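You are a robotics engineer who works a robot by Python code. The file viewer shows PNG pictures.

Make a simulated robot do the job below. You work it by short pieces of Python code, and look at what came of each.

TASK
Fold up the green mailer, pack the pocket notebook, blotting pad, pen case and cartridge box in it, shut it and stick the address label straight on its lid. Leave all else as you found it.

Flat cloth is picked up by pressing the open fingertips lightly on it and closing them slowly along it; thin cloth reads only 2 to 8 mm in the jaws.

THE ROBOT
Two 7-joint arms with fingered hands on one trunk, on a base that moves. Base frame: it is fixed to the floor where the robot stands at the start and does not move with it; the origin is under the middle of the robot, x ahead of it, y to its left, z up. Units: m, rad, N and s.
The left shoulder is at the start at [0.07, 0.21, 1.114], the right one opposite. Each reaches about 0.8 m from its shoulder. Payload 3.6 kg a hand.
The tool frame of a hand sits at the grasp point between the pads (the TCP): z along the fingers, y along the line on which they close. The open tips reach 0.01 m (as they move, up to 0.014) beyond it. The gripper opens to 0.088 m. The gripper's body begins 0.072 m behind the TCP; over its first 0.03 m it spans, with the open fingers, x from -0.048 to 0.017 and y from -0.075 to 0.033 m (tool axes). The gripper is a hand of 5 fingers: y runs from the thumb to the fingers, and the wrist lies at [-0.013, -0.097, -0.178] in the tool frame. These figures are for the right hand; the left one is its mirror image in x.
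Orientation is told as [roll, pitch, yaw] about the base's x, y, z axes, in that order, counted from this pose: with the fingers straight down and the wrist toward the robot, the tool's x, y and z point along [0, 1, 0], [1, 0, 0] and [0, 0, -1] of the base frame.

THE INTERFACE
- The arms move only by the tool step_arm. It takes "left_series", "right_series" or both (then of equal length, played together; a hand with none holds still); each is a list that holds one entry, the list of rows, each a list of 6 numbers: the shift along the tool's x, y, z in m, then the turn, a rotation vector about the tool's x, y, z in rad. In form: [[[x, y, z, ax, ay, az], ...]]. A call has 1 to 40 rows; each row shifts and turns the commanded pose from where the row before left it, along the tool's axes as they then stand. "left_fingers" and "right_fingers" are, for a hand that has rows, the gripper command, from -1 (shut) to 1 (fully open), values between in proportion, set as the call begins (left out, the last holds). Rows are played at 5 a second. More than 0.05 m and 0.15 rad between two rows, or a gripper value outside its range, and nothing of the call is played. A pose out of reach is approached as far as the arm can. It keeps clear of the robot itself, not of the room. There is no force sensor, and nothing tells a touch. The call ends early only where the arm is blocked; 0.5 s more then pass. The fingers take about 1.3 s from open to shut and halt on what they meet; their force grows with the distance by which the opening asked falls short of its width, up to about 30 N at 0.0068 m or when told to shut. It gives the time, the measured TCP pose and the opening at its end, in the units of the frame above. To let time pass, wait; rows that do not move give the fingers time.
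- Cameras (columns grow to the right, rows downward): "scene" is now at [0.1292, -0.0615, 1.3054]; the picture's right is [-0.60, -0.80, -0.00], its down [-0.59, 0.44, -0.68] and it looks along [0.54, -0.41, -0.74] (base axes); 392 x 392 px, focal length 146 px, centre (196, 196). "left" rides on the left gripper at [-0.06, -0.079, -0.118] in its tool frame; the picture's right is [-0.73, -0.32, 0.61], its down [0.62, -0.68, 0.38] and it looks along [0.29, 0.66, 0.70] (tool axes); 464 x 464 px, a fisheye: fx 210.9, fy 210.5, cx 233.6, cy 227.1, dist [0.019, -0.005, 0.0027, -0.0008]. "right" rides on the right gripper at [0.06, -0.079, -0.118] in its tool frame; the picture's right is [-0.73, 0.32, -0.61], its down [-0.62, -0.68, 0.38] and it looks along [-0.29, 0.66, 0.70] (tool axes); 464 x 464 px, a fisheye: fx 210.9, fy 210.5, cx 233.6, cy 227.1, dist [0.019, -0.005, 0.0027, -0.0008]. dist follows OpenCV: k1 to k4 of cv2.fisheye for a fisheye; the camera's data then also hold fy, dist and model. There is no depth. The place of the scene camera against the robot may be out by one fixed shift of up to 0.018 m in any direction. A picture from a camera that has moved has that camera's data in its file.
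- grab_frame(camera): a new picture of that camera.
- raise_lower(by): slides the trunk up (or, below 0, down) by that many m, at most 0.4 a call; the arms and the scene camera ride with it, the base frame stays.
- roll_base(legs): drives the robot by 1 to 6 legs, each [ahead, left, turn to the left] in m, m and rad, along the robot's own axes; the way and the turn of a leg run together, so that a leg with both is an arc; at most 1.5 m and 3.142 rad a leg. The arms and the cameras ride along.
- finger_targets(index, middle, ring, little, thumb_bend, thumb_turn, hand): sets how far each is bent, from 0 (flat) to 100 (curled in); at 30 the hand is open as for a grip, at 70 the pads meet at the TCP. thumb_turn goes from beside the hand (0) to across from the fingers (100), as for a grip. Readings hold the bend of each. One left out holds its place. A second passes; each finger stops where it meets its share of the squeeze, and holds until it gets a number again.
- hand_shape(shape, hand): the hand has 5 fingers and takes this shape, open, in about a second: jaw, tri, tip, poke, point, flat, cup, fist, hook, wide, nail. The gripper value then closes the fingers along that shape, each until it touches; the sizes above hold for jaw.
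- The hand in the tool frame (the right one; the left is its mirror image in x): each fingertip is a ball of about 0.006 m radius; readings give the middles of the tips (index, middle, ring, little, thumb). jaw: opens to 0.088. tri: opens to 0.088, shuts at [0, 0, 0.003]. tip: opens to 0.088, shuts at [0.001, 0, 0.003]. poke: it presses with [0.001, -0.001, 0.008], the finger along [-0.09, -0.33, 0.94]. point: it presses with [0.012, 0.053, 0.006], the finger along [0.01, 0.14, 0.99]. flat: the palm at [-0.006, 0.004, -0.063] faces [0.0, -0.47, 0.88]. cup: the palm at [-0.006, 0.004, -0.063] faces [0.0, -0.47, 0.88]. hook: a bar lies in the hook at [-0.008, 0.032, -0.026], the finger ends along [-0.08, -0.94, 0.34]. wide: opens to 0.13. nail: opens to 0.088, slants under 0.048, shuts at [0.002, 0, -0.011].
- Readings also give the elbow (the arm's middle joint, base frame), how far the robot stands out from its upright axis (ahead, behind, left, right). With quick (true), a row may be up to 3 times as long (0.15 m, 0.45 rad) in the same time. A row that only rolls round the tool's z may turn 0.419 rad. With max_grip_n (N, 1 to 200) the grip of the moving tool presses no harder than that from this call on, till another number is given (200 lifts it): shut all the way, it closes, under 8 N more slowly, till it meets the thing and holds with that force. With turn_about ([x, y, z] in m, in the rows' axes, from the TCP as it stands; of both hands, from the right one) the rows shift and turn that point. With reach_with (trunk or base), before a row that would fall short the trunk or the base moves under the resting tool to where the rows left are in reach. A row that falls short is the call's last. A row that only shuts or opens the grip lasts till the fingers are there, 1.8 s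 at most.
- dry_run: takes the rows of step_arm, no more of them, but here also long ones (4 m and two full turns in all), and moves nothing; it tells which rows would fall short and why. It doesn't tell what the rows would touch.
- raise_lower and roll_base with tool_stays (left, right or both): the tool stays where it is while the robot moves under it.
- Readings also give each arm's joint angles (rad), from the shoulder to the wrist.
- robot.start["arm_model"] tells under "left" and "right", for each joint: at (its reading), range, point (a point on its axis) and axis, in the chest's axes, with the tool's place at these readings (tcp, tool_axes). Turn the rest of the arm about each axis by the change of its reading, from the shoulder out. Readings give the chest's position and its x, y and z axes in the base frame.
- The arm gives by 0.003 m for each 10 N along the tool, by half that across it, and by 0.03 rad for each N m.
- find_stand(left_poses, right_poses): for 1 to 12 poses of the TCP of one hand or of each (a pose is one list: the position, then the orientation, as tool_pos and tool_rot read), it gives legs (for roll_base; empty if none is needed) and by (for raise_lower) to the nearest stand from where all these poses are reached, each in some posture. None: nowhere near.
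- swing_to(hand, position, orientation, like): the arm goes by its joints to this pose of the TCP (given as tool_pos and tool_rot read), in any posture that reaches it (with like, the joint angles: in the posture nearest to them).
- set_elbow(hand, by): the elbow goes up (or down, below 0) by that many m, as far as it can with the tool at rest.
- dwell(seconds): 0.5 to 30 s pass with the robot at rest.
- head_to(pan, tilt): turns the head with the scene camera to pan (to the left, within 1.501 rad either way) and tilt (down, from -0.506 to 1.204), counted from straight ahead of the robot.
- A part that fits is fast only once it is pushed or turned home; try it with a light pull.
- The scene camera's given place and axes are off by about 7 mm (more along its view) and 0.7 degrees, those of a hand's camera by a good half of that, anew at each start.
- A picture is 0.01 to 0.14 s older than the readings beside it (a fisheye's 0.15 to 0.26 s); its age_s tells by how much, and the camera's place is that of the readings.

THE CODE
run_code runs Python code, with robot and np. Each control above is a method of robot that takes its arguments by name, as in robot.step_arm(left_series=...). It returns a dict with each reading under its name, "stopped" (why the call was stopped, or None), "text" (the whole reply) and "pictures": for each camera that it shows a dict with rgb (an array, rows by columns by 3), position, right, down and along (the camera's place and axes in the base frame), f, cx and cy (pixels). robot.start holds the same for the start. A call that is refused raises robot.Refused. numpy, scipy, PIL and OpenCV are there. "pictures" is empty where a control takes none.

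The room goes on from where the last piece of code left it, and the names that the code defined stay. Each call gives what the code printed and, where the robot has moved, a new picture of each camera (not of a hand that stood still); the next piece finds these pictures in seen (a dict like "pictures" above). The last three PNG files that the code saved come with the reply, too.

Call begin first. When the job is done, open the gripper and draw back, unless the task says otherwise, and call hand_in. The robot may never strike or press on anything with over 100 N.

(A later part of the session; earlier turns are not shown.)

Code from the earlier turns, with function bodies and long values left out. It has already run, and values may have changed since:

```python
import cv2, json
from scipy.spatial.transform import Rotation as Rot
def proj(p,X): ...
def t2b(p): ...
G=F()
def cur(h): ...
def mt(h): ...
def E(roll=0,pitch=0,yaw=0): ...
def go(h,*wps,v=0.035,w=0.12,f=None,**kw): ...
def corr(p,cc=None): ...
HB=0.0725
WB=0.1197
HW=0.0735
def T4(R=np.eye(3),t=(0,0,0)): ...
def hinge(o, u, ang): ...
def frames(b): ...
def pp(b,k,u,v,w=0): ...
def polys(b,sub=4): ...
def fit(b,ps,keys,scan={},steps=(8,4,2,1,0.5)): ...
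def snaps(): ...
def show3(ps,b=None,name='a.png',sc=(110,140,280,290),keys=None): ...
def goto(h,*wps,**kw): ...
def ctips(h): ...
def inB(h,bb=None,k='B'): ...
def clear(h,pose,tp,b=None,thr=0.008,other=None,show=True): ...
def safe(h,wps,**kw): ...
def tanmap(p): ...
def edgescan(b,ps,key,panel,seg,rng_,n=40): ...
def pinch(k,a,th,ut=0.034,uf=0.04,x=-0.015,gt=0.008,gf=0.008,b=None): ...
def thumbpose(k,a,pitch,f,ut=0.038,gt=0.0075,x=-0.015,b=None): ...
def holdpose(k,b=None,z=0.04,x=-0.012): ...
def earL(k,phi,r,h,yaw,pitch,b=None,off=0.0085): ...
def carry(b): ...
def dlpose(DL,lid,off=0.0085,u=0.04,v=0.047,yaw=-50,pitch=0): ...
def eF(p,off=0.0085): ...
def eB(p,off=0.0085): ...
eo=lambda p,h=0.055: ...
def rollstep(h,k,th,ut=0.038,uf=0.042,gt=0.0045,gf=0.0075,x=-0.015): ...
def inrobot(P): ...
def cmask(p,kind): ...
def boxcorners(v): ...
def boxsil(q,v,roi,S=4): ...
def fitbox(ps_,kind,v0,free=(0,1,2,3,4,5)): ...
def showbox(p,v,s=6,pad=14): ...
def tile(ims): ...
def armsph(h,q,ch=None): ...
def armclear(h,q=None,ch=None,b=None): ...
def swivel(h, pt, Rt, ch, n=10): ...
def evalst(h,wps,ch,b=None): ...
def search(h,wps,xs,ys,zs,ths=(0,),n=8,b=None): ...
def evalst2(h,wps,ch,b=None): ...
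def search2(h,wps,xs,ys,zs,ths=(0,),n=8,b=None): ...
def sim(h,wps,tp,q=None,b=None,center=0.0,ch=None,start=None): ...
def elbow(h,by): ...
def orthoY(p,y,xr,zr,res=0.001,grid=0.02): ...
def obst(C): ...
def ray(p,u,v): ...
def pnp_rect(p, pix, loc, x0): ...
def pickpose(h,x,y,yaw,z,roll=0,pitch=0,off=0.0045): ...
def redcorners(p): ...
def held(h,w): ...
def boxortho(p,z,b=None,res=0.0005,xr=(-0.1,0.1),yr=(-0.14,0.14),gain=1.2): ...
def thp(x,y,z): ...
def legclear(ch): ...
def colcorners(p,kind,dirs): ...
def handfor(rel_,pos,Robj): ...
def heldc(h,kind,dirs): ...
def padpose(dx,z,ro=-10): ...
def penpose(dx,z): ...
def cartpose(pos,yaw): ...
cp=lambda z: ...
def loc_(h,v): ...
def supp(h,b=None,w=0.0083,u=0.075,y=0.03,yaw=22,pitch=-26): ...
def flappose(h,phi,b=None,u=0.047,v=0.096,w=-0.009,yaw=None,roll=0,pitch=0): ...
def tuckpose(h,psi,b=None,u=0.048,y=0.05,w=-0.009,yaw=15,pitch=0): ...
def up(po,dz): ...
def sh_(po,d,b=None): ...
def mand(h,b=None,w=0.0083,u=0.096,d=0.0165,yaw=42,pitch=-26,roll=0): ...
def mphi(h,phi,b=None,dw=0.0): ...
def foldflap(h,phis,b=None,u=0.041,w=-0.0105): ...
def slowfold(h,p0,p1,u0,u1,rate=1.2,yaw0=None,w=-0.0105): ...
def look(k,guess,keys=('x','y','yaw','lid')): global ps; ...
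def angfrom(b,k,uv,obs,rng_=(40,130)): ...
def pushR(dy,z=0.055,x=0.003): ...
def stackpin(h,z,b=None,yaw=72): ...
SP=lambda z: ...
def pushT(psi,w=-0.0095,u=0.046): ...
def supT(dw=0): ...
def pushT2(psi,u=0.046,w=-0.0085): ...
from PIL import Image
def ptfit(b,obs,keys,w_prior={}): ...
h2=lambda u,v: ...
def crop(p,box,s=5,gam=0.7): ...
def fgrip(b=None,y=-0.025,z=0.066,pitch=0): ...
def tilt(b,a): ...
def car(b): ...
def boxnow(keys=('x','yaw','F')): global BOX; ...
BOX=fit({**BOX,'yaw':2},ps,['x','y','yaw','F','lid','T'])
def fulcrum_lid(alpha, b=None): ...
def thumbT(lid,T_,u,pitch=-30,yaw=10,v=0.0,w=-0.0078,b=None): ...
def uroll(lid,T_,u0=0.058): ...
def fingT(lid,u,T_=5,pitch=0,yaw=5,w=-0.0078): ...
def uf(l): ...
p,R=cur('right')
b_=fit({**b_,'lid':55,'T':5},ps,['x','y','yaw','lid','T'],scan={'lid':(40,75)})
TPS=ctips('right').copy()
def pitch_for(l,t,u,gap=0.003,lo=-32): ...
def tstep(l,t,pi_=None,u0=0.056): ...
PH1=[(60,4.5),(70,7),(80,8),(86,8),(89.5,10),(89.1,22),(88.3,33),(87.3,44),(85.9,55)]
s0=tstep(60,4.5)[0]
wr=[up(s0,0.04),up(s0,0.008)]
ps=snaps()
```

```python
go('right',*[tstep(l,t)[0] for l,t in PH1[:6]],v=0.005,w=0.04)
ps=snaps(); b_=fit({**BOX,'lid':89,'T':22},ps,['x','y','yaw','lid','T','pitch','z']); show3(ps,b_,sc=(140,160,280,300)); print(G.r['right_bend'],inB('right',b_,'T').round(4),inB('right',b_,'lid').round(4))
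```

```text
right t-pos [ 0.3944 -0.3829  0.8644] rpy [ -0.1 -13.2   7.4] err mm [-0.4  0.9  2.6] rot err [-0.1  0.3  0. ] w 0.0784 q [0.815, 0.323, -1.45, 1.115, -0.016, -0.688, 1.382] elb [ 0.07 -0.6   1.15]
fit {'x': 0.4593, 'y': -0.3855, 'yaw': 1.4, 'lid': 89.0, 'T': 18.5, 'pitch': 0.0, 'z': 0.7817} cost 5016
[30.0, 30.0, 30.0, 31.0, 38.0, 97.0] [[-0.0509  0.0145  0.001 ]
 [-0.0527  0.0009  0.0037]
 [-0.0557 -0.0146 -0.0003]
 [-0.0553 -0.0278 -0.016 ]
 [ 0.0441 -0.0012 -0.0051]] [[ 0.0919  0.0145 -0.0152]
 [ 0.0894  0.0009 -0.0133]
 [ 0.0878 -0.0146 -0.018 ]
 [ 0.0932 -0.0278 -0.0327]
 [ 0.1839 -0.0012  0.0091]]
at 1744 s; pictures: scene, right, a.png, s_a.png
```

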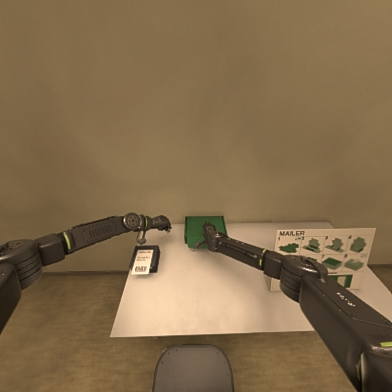

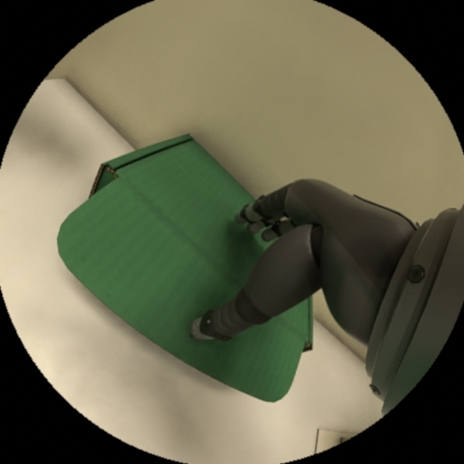

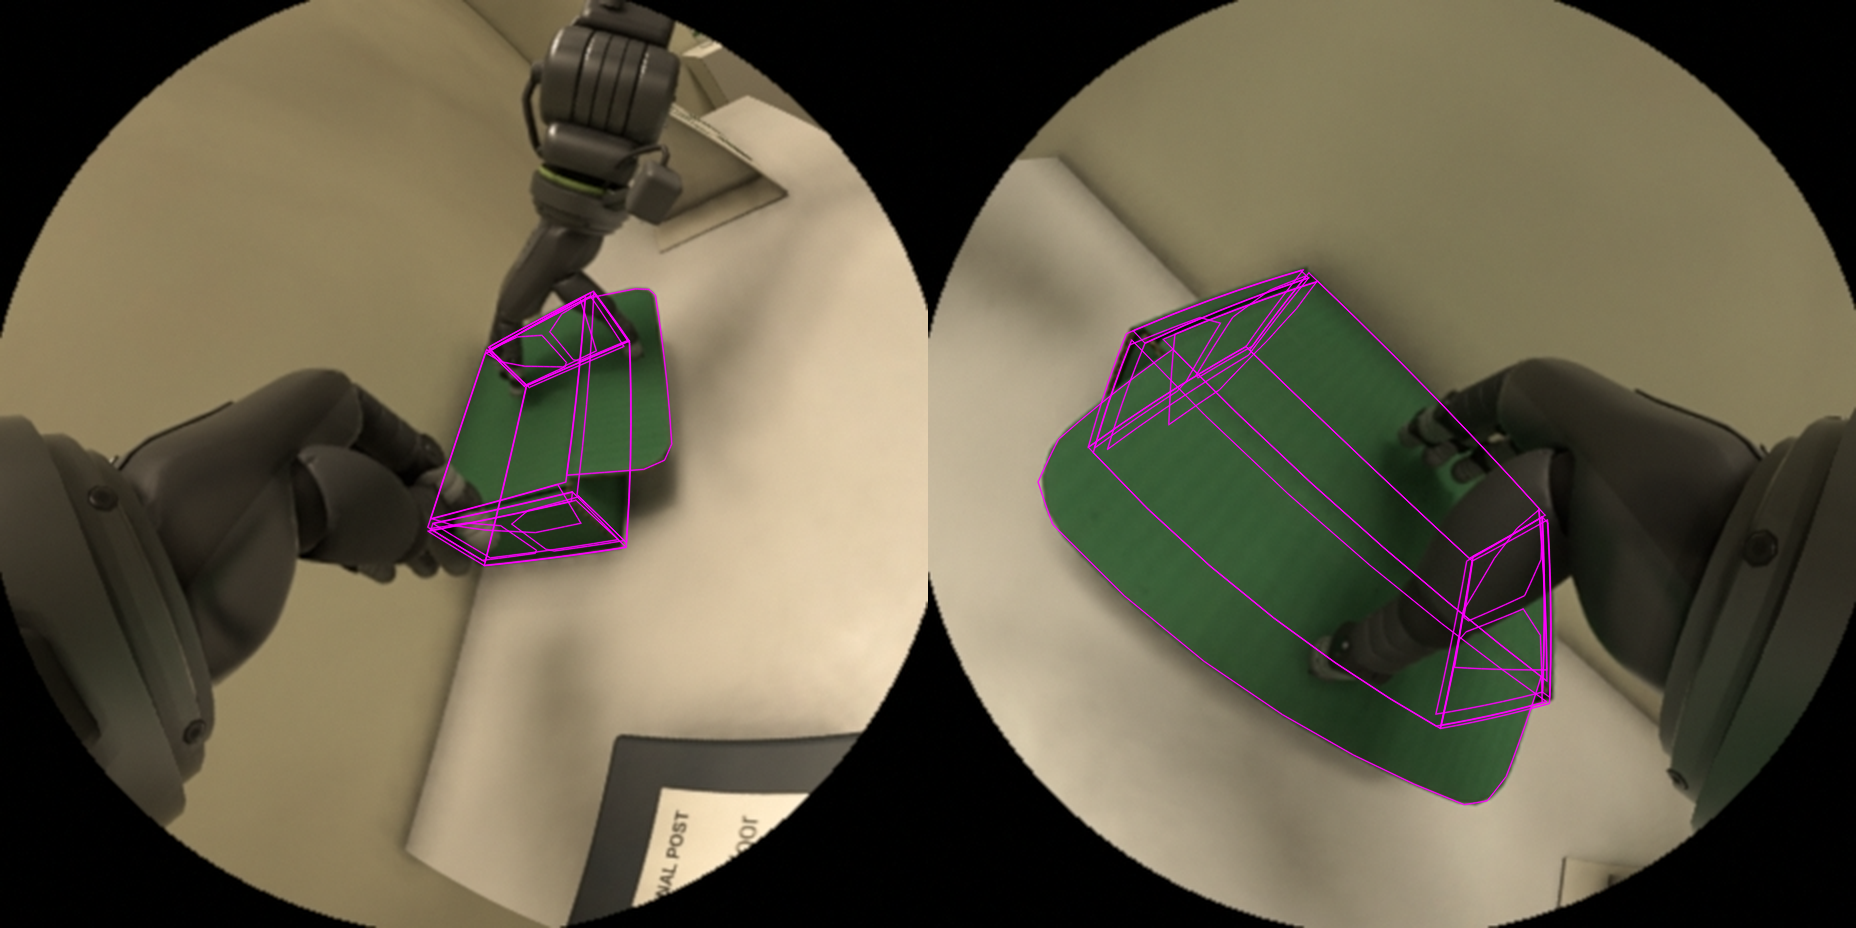

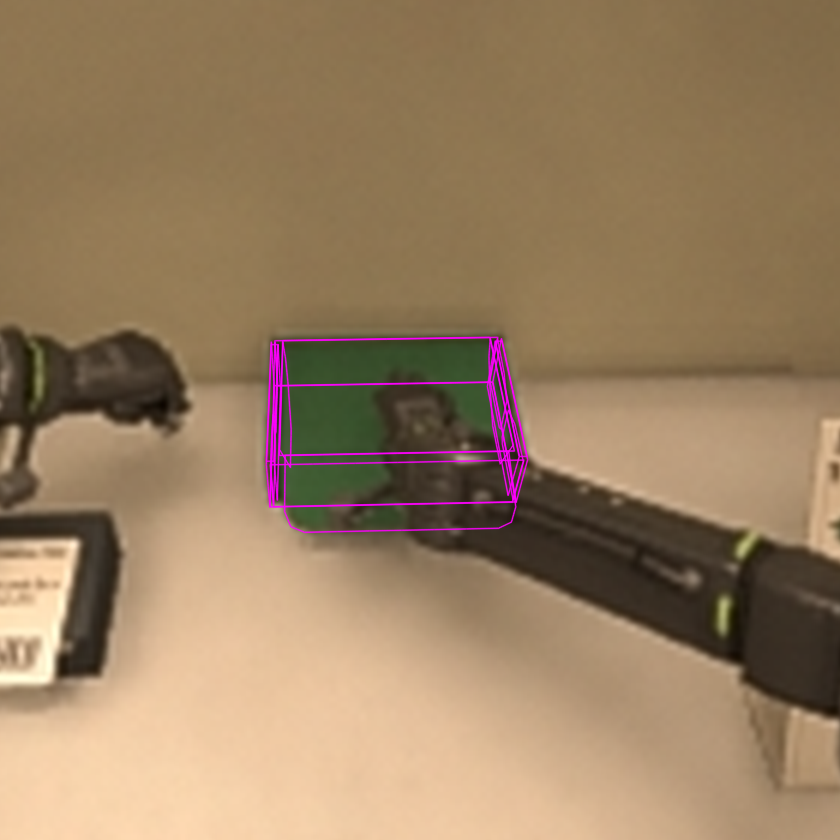

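```python
go('right',*[tstep(l,t)[0] for l,t in PH1[6:]],v=0.003,w=0.03)
ps=snaps(); b_=fit({**b_,'lid':86,'T':50},ps,['x','y','yaw','lid','T','pitch','z']); show3(ps,b_,sc=(140,160,280,300)); print(G.r['right_bend'],inB('right',b_,'T').round(4),inB('right',b_,'lid').round(4)); print(ctips('right'))
```

```text
right t-pos [ 0.4028 -0.3832  0.8589] rpy [  0.  -24.8   7.6] err mm [-2.2  0.7  2.4] rot err [-0.1  0.7  0.2] w 0.0811 q [0.695, 0.29, -1.346, 1.038, -0.503, -0.611, 1.669] elb [ 0.05 -0.59  1.12]
fit {'x': 0.4569, 'y': -0.3855, 'yaw': 1.4, 'lid': 86.5, 'T': 50.5, 'pitch': -2.4, 'z': 0.782} cost 5510
[30.0, 30.0, 30.0, 31.0, 37.0, 97.0] [[-0.0504  0.0138  0.0359]
 [-0.051   0.0002  0.0392]
 [-0.055  -0.0154  0.0368]
 [-0.0598 -0.0289  0.0223]
 [ 0.0403 -0.0001 -0.0045]] [[ 0.0807  0.0138 -0.016 ]
 [ 0.0778  0.0002 -0.0144]
 [ 0.0771 -0.0154 -0.019 ]
 [ 0.0853 -0.0289 -0.032 ]
 [ 0.1696 -0.0001  0.0283]]
[[ 0.0052  0.049   0.0021]
 [-0.0086  0.0495  0.0043]
 [-0.0242  0.0507 -0.0002]
 [-0.0368  0.048  -0.0161]
 [ 0.0012 -0.0512  0.0011]]
at 1748 s; pictures: scene, right, a.png, s_a.png
```

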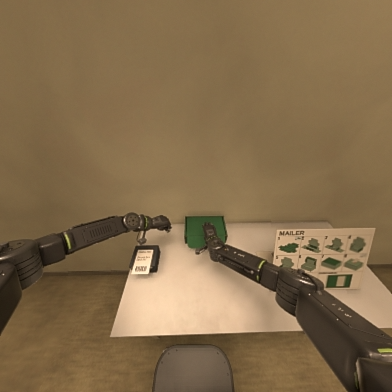

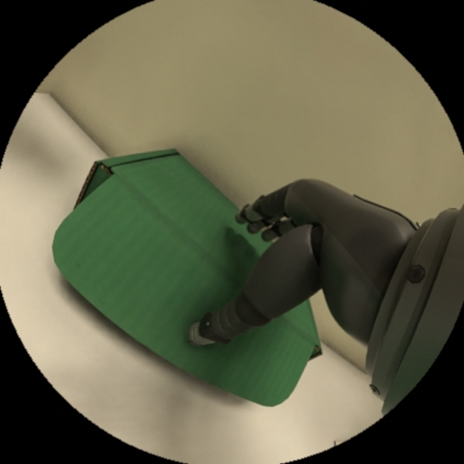

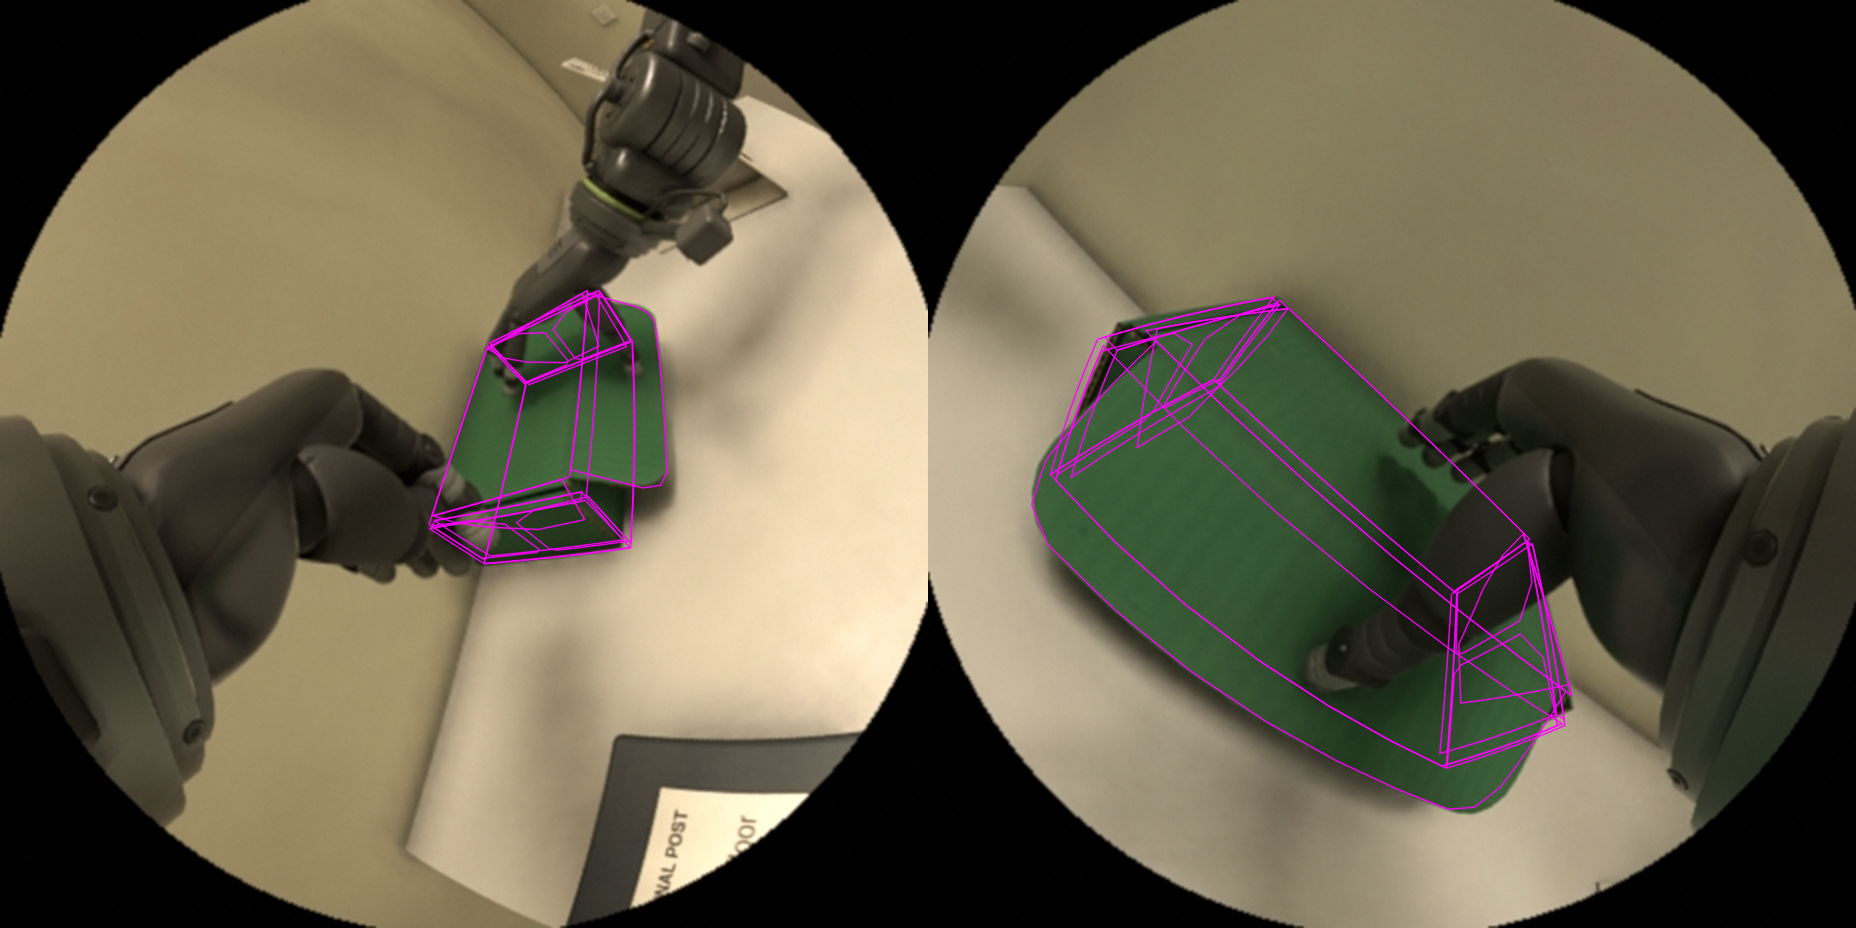

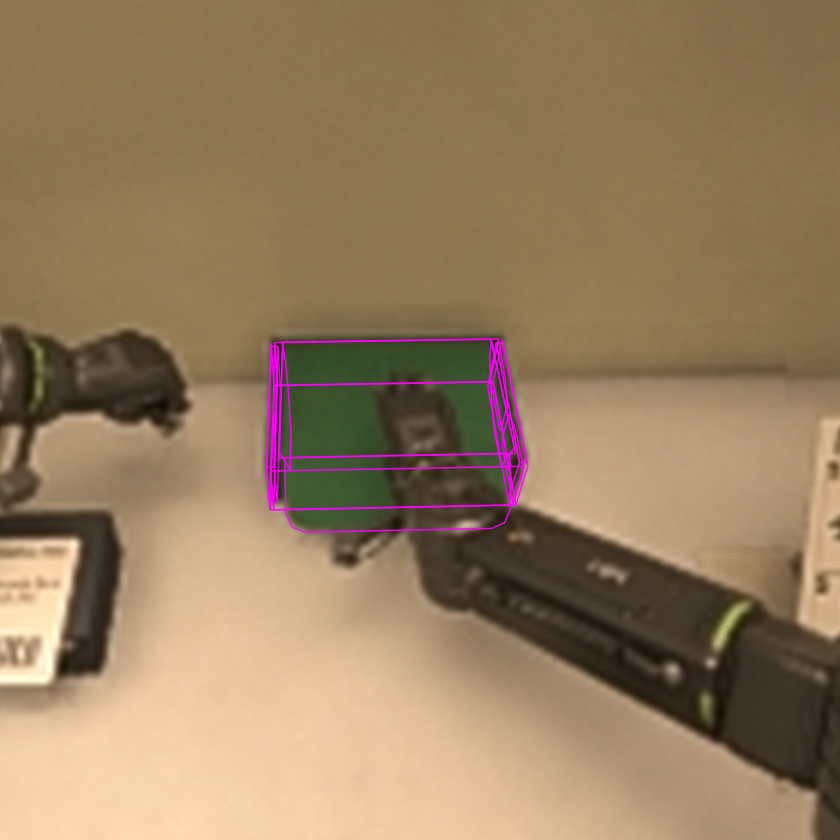

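```python
def zc(p,box,s=8,gam=0.7,b=None,keys=None):
    im=np.array(crop(p,box,s,gam)); q=corr(p)
    if b is not None:
        for k,X in polys(b,6).items():
            if keys and k not in keys: continue
            uv=(proj(q,t2b(X))-np.array(box[:2])+0.5)*s-0.5
            cv2.polylines(im,[np.round(uv*16).astype(np.int32)],True,(255,0,255),1,cv2.LINE_AA,4)
    return im
bm={**BOX,'lid':86,'T':50}
KK=['lid','T','F','L','R','Ls','Rs']
Image.fromarray(np.hstack([zc(ps[2],(40,135,190,295),6),zc(ps[2],(40,135,190,295),6,b=bm,keys=KK)])).save('c1.png')
Image.fromarray(np.hstack([zc(ps[1],(200,135,350,295),6),zc(ps[1],(200,135,350,295),6,b=bm,keys=KK)])).save('c2.png')
Image.fromarray(np.hstack([zc(ps[2],(230,280,350,420),6),zc(ps[2],(230,280,350,420),6,b=bm,keys=KK)])).save('c3.png')
```

```text
at 1748 s; pictures: c1.png, c2.png, c3.png
```

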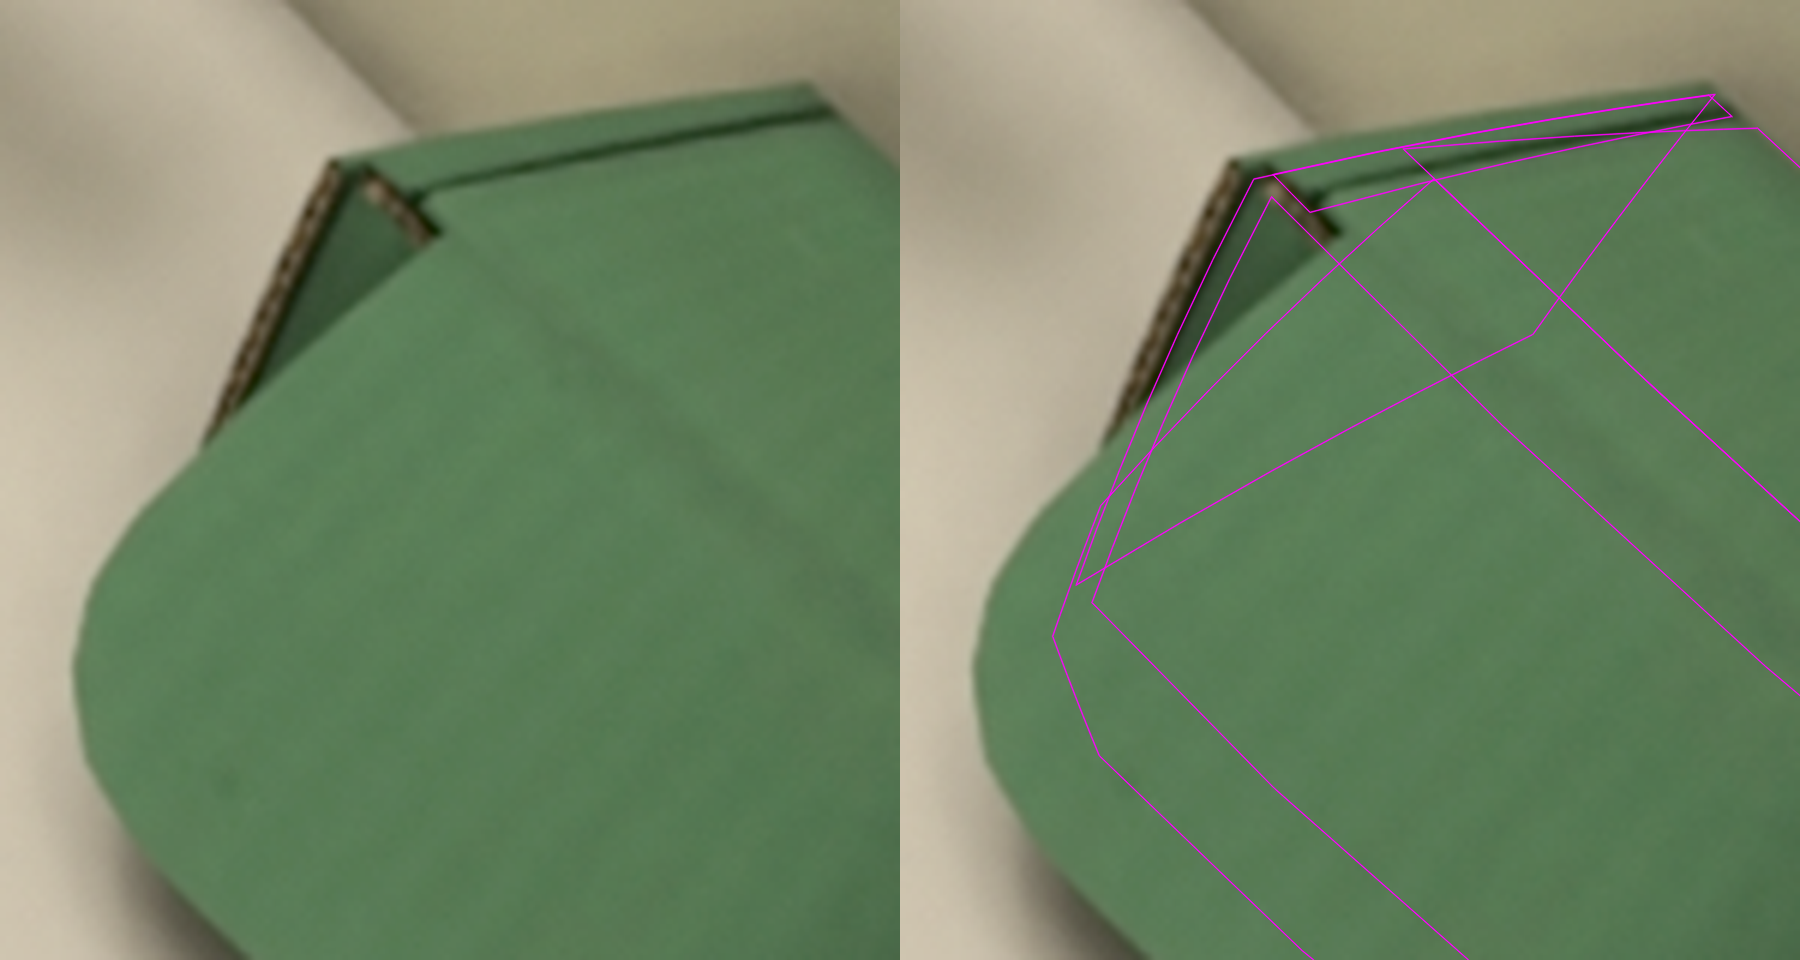

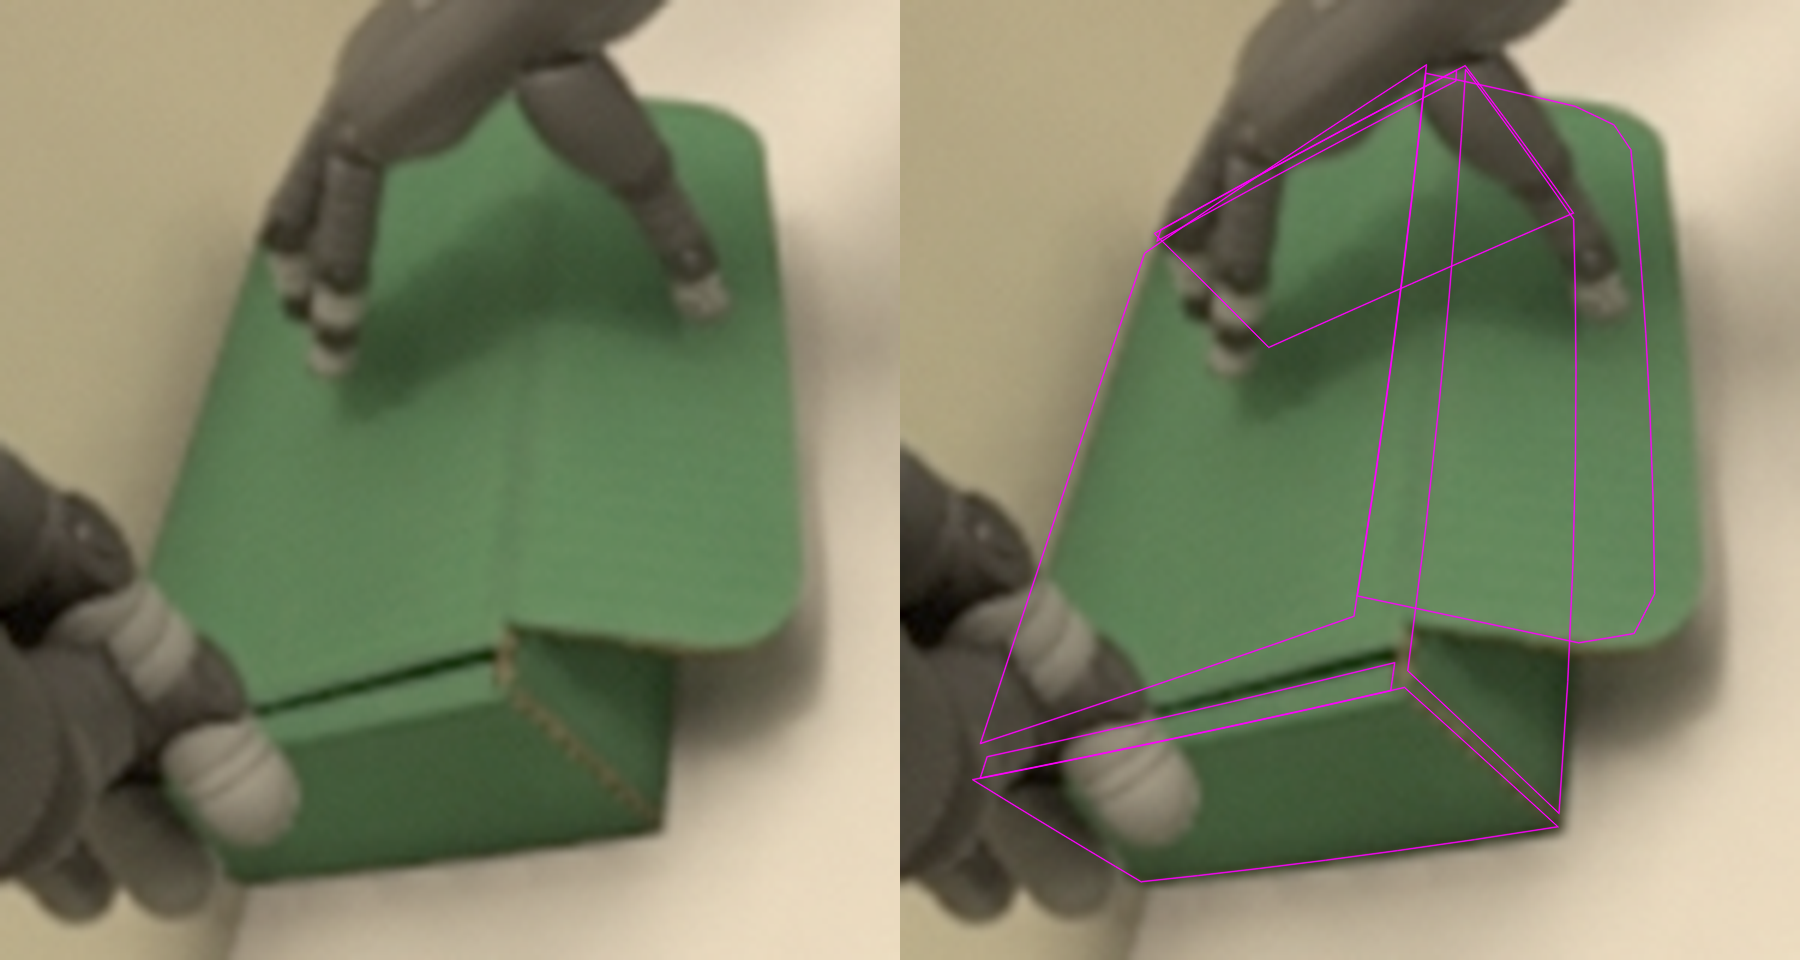

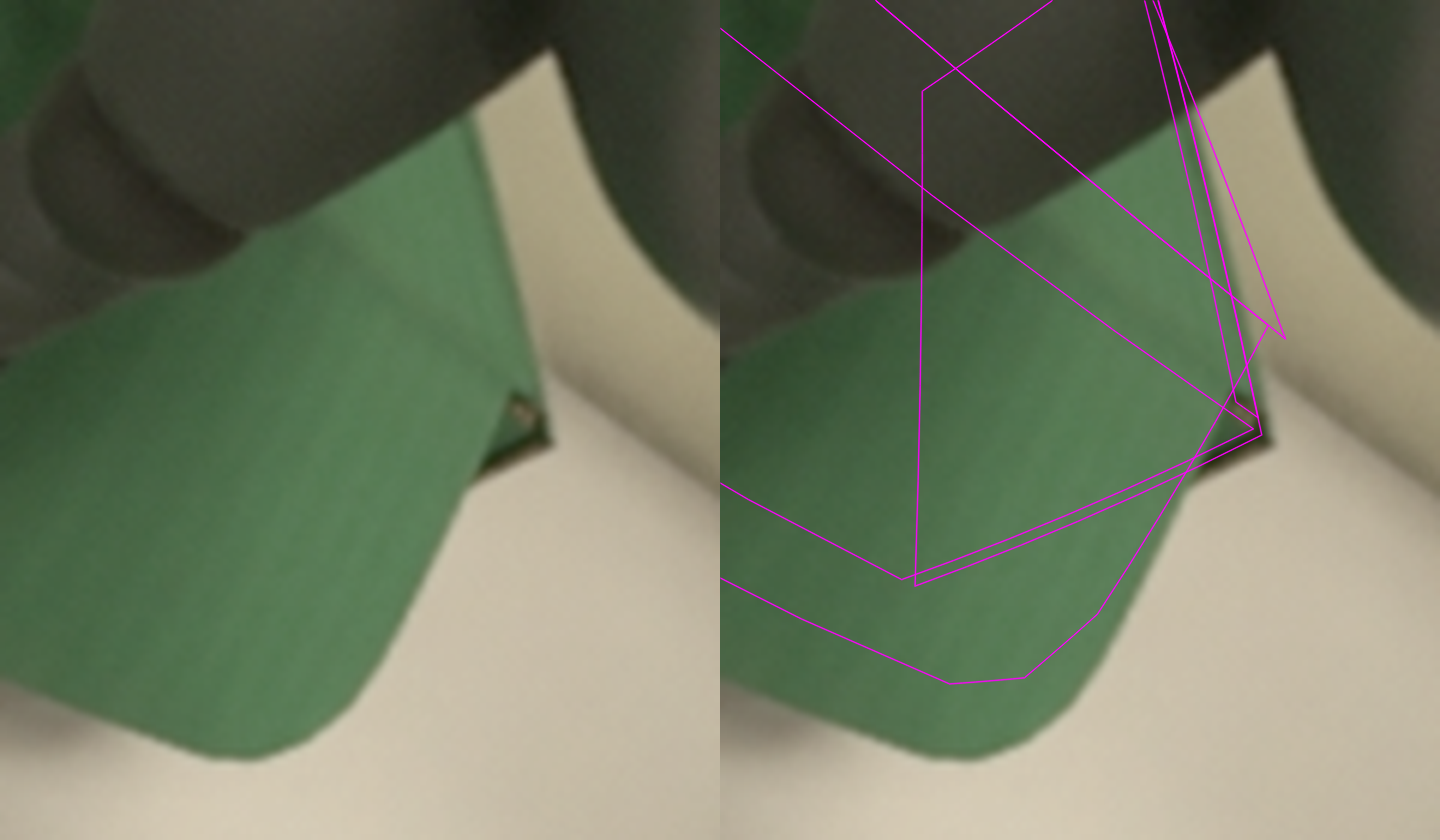

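```python
def frames(b):
    M={}; M['base']=T4(Rot.from_euler('xyz',[b['roll'],b['pitch'],b['yaw']],degrees=True).as_matrix(),[b['x'],b['y'],b['z']])
    M['F']=M['base']@hinge((-HB,0,0),(-1,0,0),b['F']); M['B']=M['base']@hinge((HB,0,0),(1,0,0),b['B'])
    M['FL']=M['F']@hinge((0,-0.116,0),(0,-1,0),b['FL']); M['FR']=M['F']@hinge((0,0.116,0),(0,1,0),b['FR'])
    M['BL']=M['B']@hinge((0,0.116,0),(0,1,0),b['BL']); M['BR']=M['B']@hinge((0,-0.116,0),(0,-1,0),b['BR'])
    for k,s in (('L',1),('R',-1)):
        M[k]=M['base']@hinge((0,s*WB,0),(0,s,0),b[k]); M[k+'s']=M[k]@hinge((0.073,0,0),(1,0,0),b[k+'s']); M[k+'i']=M[k+'s']@hinge((0.007,0,0),(1,0,0),b[k+'i'])
    M['lid']=M['B']@hinge((HW+b.get('dH',0)*0.001,0,0),(1,0,0),b['lid']); M['T']=M['lid']@hinge((0.1405+b.get('dL',0)*0.001,0,0),(1,0,0),b['T'])
    M['DL']=M['lid']@hinge((0,0.1078,0),(0,1,0),b['DL']); M['DR']=M['lid']@hinge((0,-0.1078,0),(0,-1,0),b['DR'])
    return M
cz_=lambda o,u,v,s=6:(o[0]+(u+0.5)/s-0.5,o[1]+(v+0.5)/s-0.5)
o1,o2,o3=(40,135),(200,135),(230,280); wo=-0.0015
obs=[(ps[2],cz_(o1,440,232),'T',(0,0.1025,wo)),(ps[2],cz_(o1,368,178),'F',(0.0735,-0.116)),(ps[2],cz_(o1,833,115),'lid',(0,0.1078,wo)),(ps[2],cz_(o1,75,668),'T',(0.063,0.097,wo)),
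(ps[2],cz_(o3,512,393),'T',(0,-0.1025,wo)),(ps[2],cz_(o3,533,420),'F',(0.0735,0.116)),(ps[2],cz_(o3,310,738),'T',(0.063,-0.097,wo)),
(ps[1],cz_(o2,508,622),'T',(0,0.1025,wo)),(ps[1],cz_(o2,503,680),'F',(0.0735,-0.116)),(ps[1],cz_(o2,662,830),'base',(-0.0725,0.121)),(ps[1],cz_(o2,240,882),'base',(0.0725,0.121)),
(ps[1],cz_(o2,775,630),'T',(0.063,0.097,wo)),(ps[1],cz_(o2,740,118),'T',(0.063,-0.097,wo))]
bq=ptfit({**BOX,'lid':89,'T':45,'dL':0,'dH':0},obs,['x','y','z','yaw','lid','T','F','B','dL'],{'dL':(0,3),'B':(90,2)})
print(inB('right',bq,'T')[4], inB('right',bq,'base')[4])
Mi=np.linalg.inv(frames(bq)['base'])
for k,uv in (('lid',(0,0)),('T',(0,0)),('T',(0.068,0)),('F',(0.0735,0))): print(k,uv,(Mi@np.r_[pp(bq,k,*uv),1])[:3].round(4))
Image.fromarray(np.hstack([zc(ps[2],(40,135,190,295),6,b=bq,keys=KK),zc(ps[1],(200,135,350,295),6,b=bq,keys=KK)])).save('c1.png')
```

```text
{'x': 0.4622, 'y': -0.3852, 'z': 0.7829, 'yaw': 1.4182, 'lid': 86.7619, 'T': 37.8622, 'F': 92.0673, 'B': 92.0611, 'dL': -2.3473} [ 3.6 -0.9 -0.2  0.2  2.3  0.1 -2.7  1.8 -0.8 -3.6 -0.3 -0.2 -2.6  1.7 -1.9 -1.3 -0.1 -0.6  0.5  0.8  0.5  1.1  1.3 -0.2  1.  -0.6 -0.8  1. ]
[ 0.0432 -0.0003 -0.0038] [-0.1052 -0.0003  0.0536]
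lid (0, 0) [0.0699 0.     0.0735]
T (0, 0) [-0.0683  0.      0.0763]
T (0.068, 0) [-0.1228  0.      0.0357]
F (0.0735, 0) [-0.0698  0.      0.0735]
at 1748 s; pictures: c1.png
```

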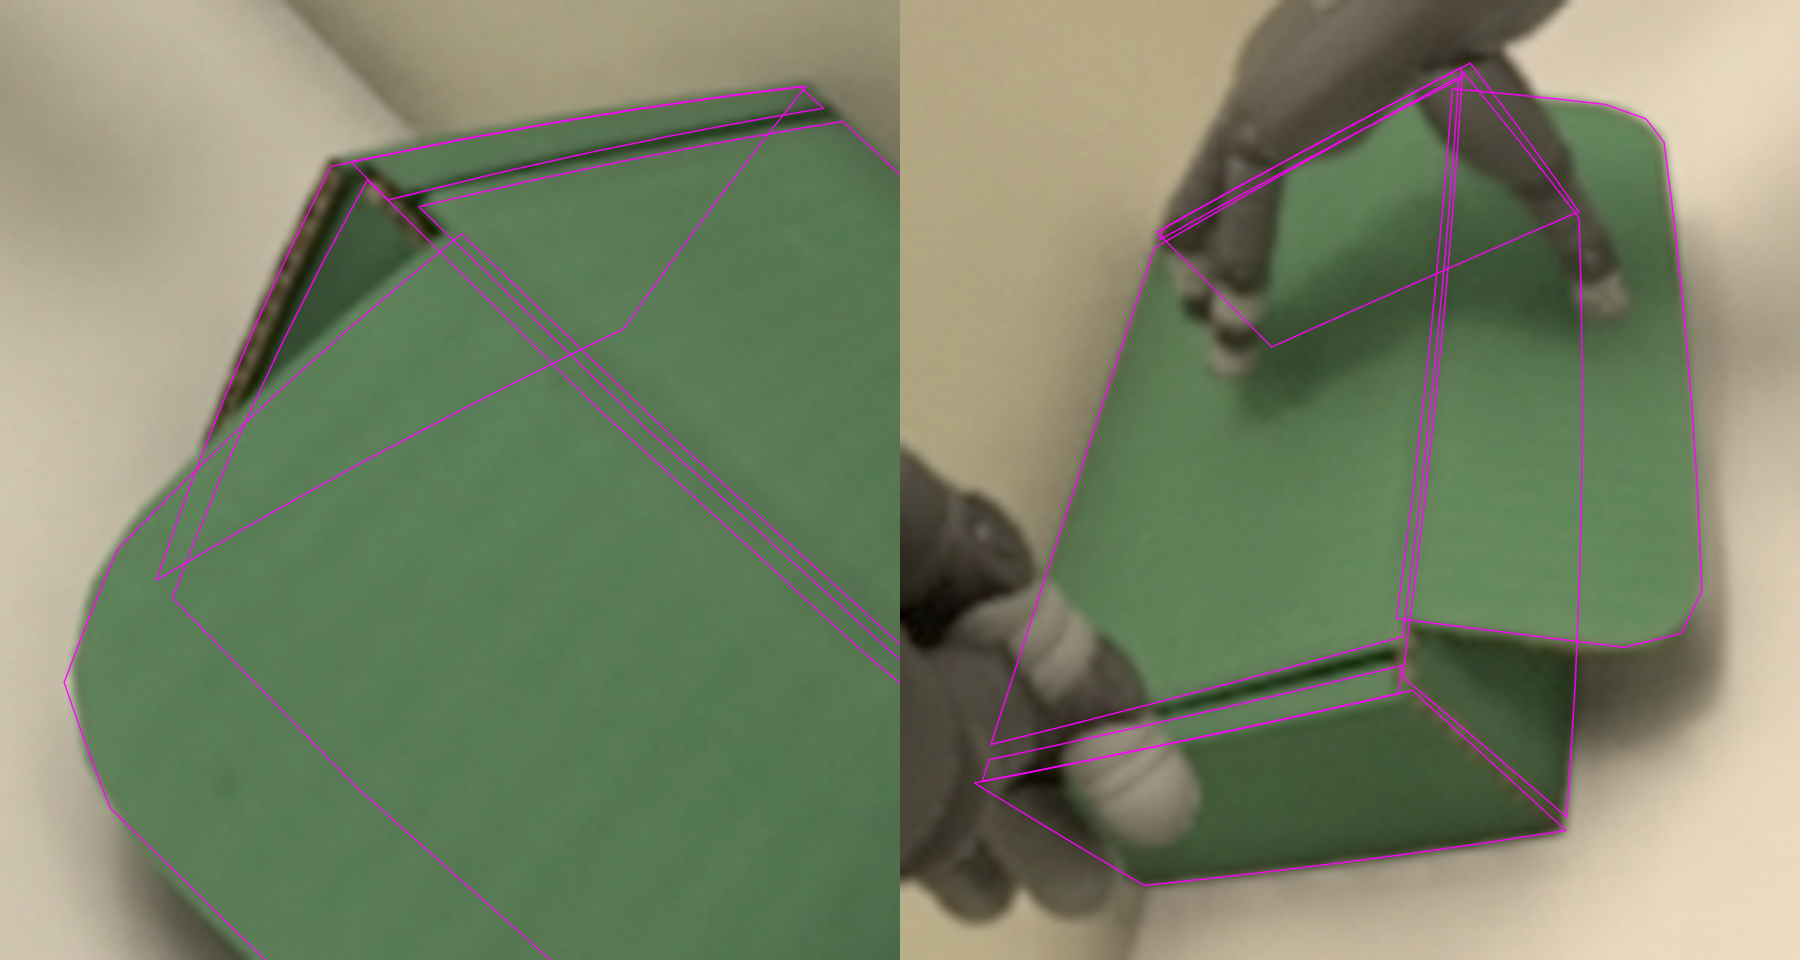

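```python
BOX.update(x=0.4640,y=-0.386,yaw=1.4,B=90,dL=-0.5,F=91,z=0.7825)
THT=np.array([0.001,-0.051,0.001])
def ta(th,al,u,pitch,w=-0.005,dx=0,dz=0):
    po=thumbT(90-th,th+al,u,pitch=pitch,yaw=6,w=w); return sh_(po,[dx,0,dz])
print('now',inB('right',BOX,'base')[4].round(4), cur('right')[0].round(4), mt('right')[0].round(4))
P2=[(1,39,0.0445,-25.5),(2.5,47,0.044,-28),(6,55,0.0435,-31),(11,59,0.043,-32),(17,61,0.043,-32),(25,62,0.043,-32),(33,62,0.043,-32),(33,70,0.042,-32)]
for a in P2:
    po=ta(*a); print(a,po[0].round(4),end=' '); clear('right',po,TPS,{**BOX,'lid':90-a[0],'T':a[0]+a[1]},thr=0.008)
go('right',*[ta(*a) for a in P2[1:5]],v=0.003,w=0.03)
ps=snaps(); b_=fit({**BOX,'lid':73,'T':78},ps,['lid','T']); show3(ps,b_,sc=(140,160,280,300)); print(G.r['right_bend'],inB('right',b_,'T')[4].round(4))
```

```text
now [-0.107   0.0005  0.054 ] [ 0.405  -0.3839  0.8565] [ 0.4028 -0.3832  0.8589]
(1, 39, 0.0445, -25.5) [ 0.4042 -0.3837  0.8572] T: thumb_tip -3, thumb 5
(2.5, 47, 0.044, -28) [ 0.4073 -0.3838  0.8582] T: thumb_tip -3, thumb 5
(6, 55, 0.0435, -31) [ 0.4112 -0.3838  0.865 ] T: thumb_tip -4, thumb 4
(11, 59, 0.043, -32) [ 0.4152 -0.3838  0.8763] T: thumb_tip -4, thumb 4
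(17, 61, 0.043, -32) [ 0.4199 -0.3837  0.8896] F: thumb_tip 8 | T: thumb_tip -4, thumb 4
(25, 62, 0.043, -32) [ 0.4275 -0.3835  0.9074] T: thumb_tip -4, thumb 4
(33, 62, 0.043, -32) [ 0.437  -0.3833  0.9245] T: thumb_tip -4, thumb 4
(33, 70, 0.042, -32) [ 0.4425 -0.3831  0.9224] T: thumb_tip -4, thumb 3
right t-pos [ 0.4196 -0.3828  0.8903] rpy [ -0.  -31.8   7.5] err mm [-0.3  0.9  0.7] rot err [-0.   0.2  0.1] w 0.078 q [0.698, 0.312, -1.323, 1.094, -0.656, -0.648, 1.768] elb [ 0.05 -0.6   1.13]
fit {'lid': 91.5, 'T': 13.5} cost 6714
[30.0, 30.0, 30.0, 31.0, 38.0, 97.0] [ 0.0111  0.0012 -0.0165]
at 1754 s; pictures: scene, right, a.png, s_a.png
```

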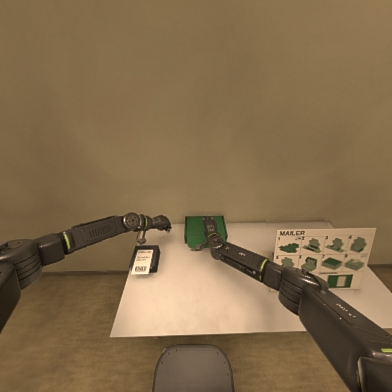

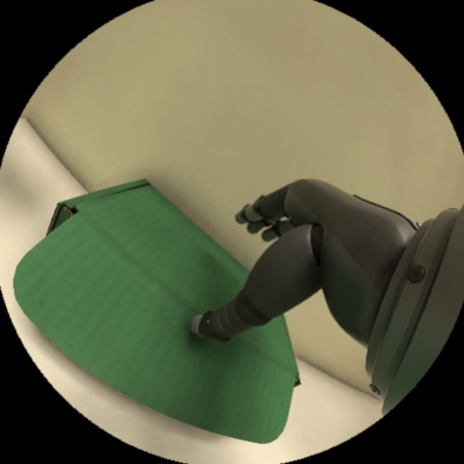

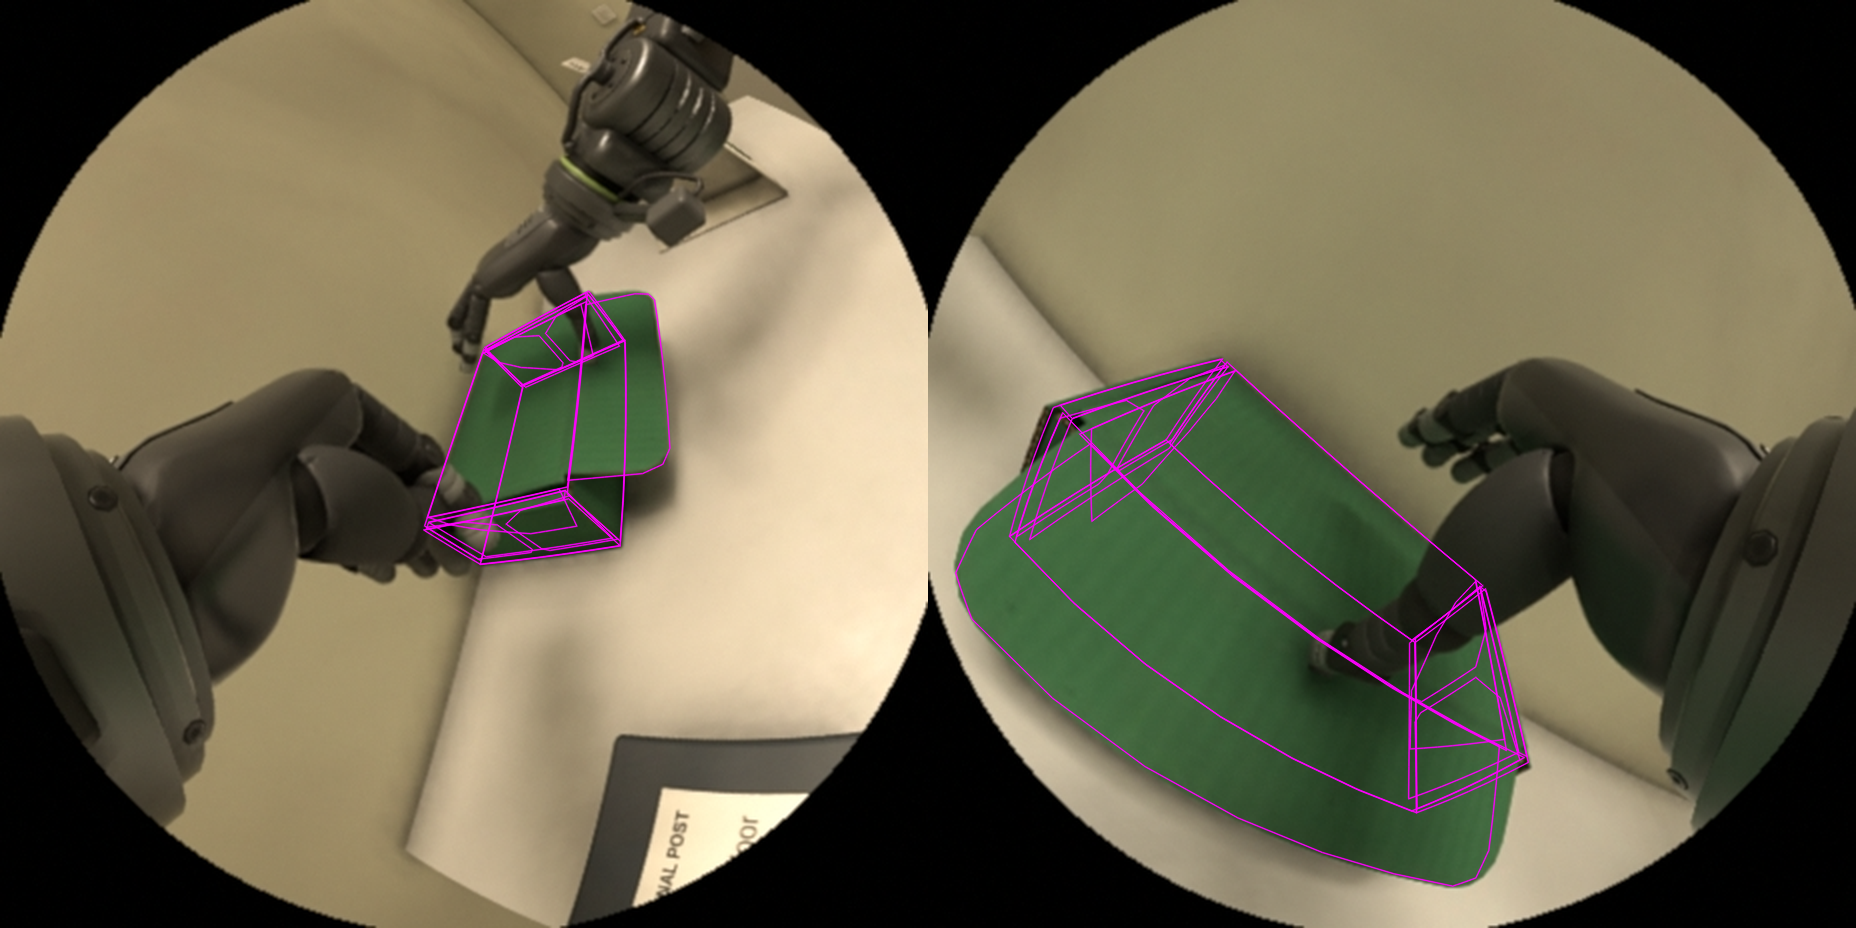

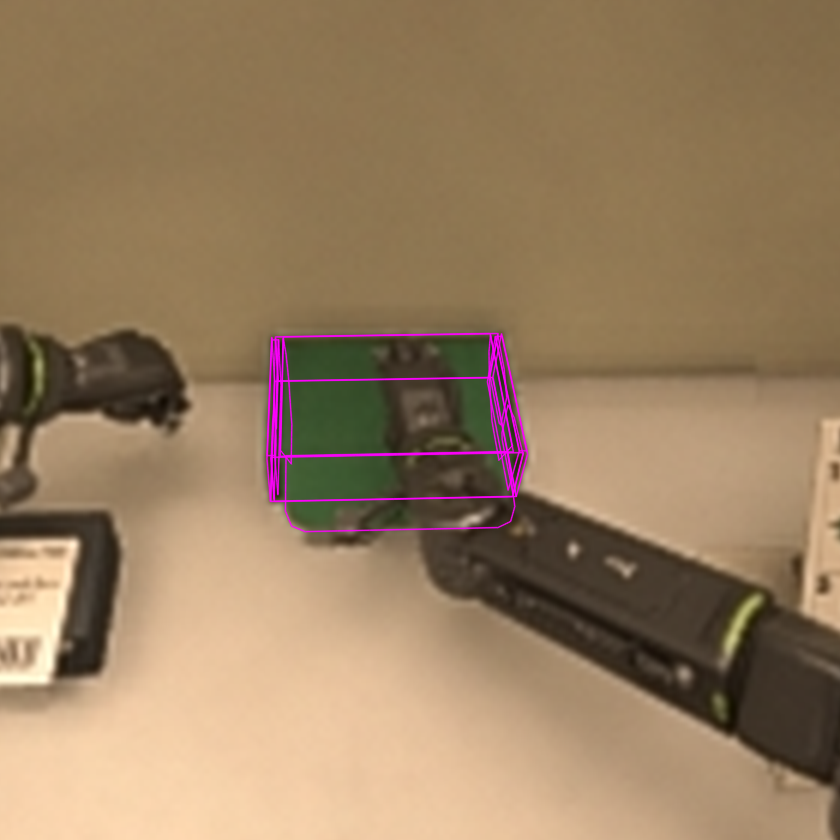

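```python
p,R=cur('right')
go('right',(p+[0,0,0.035],E(0,-20,7.4)),(p+[-0.005,0,0.085],E(0,-6,7.4)),v=0.008)
ps=snaps(); b_=fit({**BOX,'lid':66,'T':18},ps,['x','y','lid','T'],scan={'lid':(55,80),'T':(5,35)}); show3(ps,b_,sc=(140,160,280,300)); print(G.r['right_bend'],ctips('right')[4])
def amax(th,b=None):
    b=b or BOX
    for al in np.arange(0,95,0.25):
        M=frames({**b,'lid':90-th,'T':th+al}); l=np.linalg.inv(M['T'])@(M['F']@np.array([0.0735,0.05,-0.0015,1]))
        if l[2]<0.0015: return al,round(l[0],4)
for F_ in (90,92):
    print(F_,[(th,)+amax(th,{**BOX,'F':F_}) for th in (1,2,3,4,5,6,8,10,14,18,22,26)])
```

```text
right t-pos [ 0.4144 -0.3857  0.9761] rpy [ 0.2 -5.8  7.3] err mm [-0.5 -2.1  1.5] rot err [ 0.2  0.2 -0. ] w 0.0828 q [1.044, 0.419, -1.421, 1.349, 0.463, -0.935, 1.077] elb [ 0.11 -0.63  1.21]
fit {'x': 0.4628, 'y': -0.3863, 'lid': 75.0, 'T': 15.5} cost 2596
[30.0, 30.0, 30.0, 31.0, 34.0, 97.0] [ 0.     -0.0497  0.0015]
90 [(1, np.float64(8.25), np.float64(0.0068)), (2, np.float64(26.25), np.float64(0.0081)), (3, np.float64(39.0), np.float64(0.0098)), (4, np.float64(48.0), np.float64(0.0118)), (5, np.float64(54.0), np.float64(0.014)), (6, np.float64(58.5), np.float64(0.0163)), (8, np.float64(64.0), np.float64(0.021)), (10, np.float64(67.25), np.float64(0.0258)), (14, np.float64(70.25), np.float64(0.0355)), (18, np.float64(71.0), np.float64(0.0453)), (22, np.float64(71.0), np.float64(0.055)), (26, np.float64(70.25), np.float64(0.0647))]
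92 [(1, np.float64(13.0), np.float64(0.0044)), (2, np.float64(37.0), np.float64(0.0061)), (3, np.float64(50.5), np.float64(0.0083)), (4, np.float64(58.25), np.float64(0.0105)), (5, np.float64(63.25), np.float64(0.0129)), (6, np.float64(66.75), np.float64(0.0153)), (8, np.float64(70.75), np.float64(0.0201)), (10, np.float64(72.75), np.float64(0.025)), (14, np.float64(74.25), np.float64(0.0348)), (18, np.float64(74.25), np.float64(0.0446)), (22, np.float64(73.5), np.float64(0.0543)), (26, np.float64(72.25), np.float64(0.064))]
at 1759 s; pictures: scene, right, a.png, s_a.png
```

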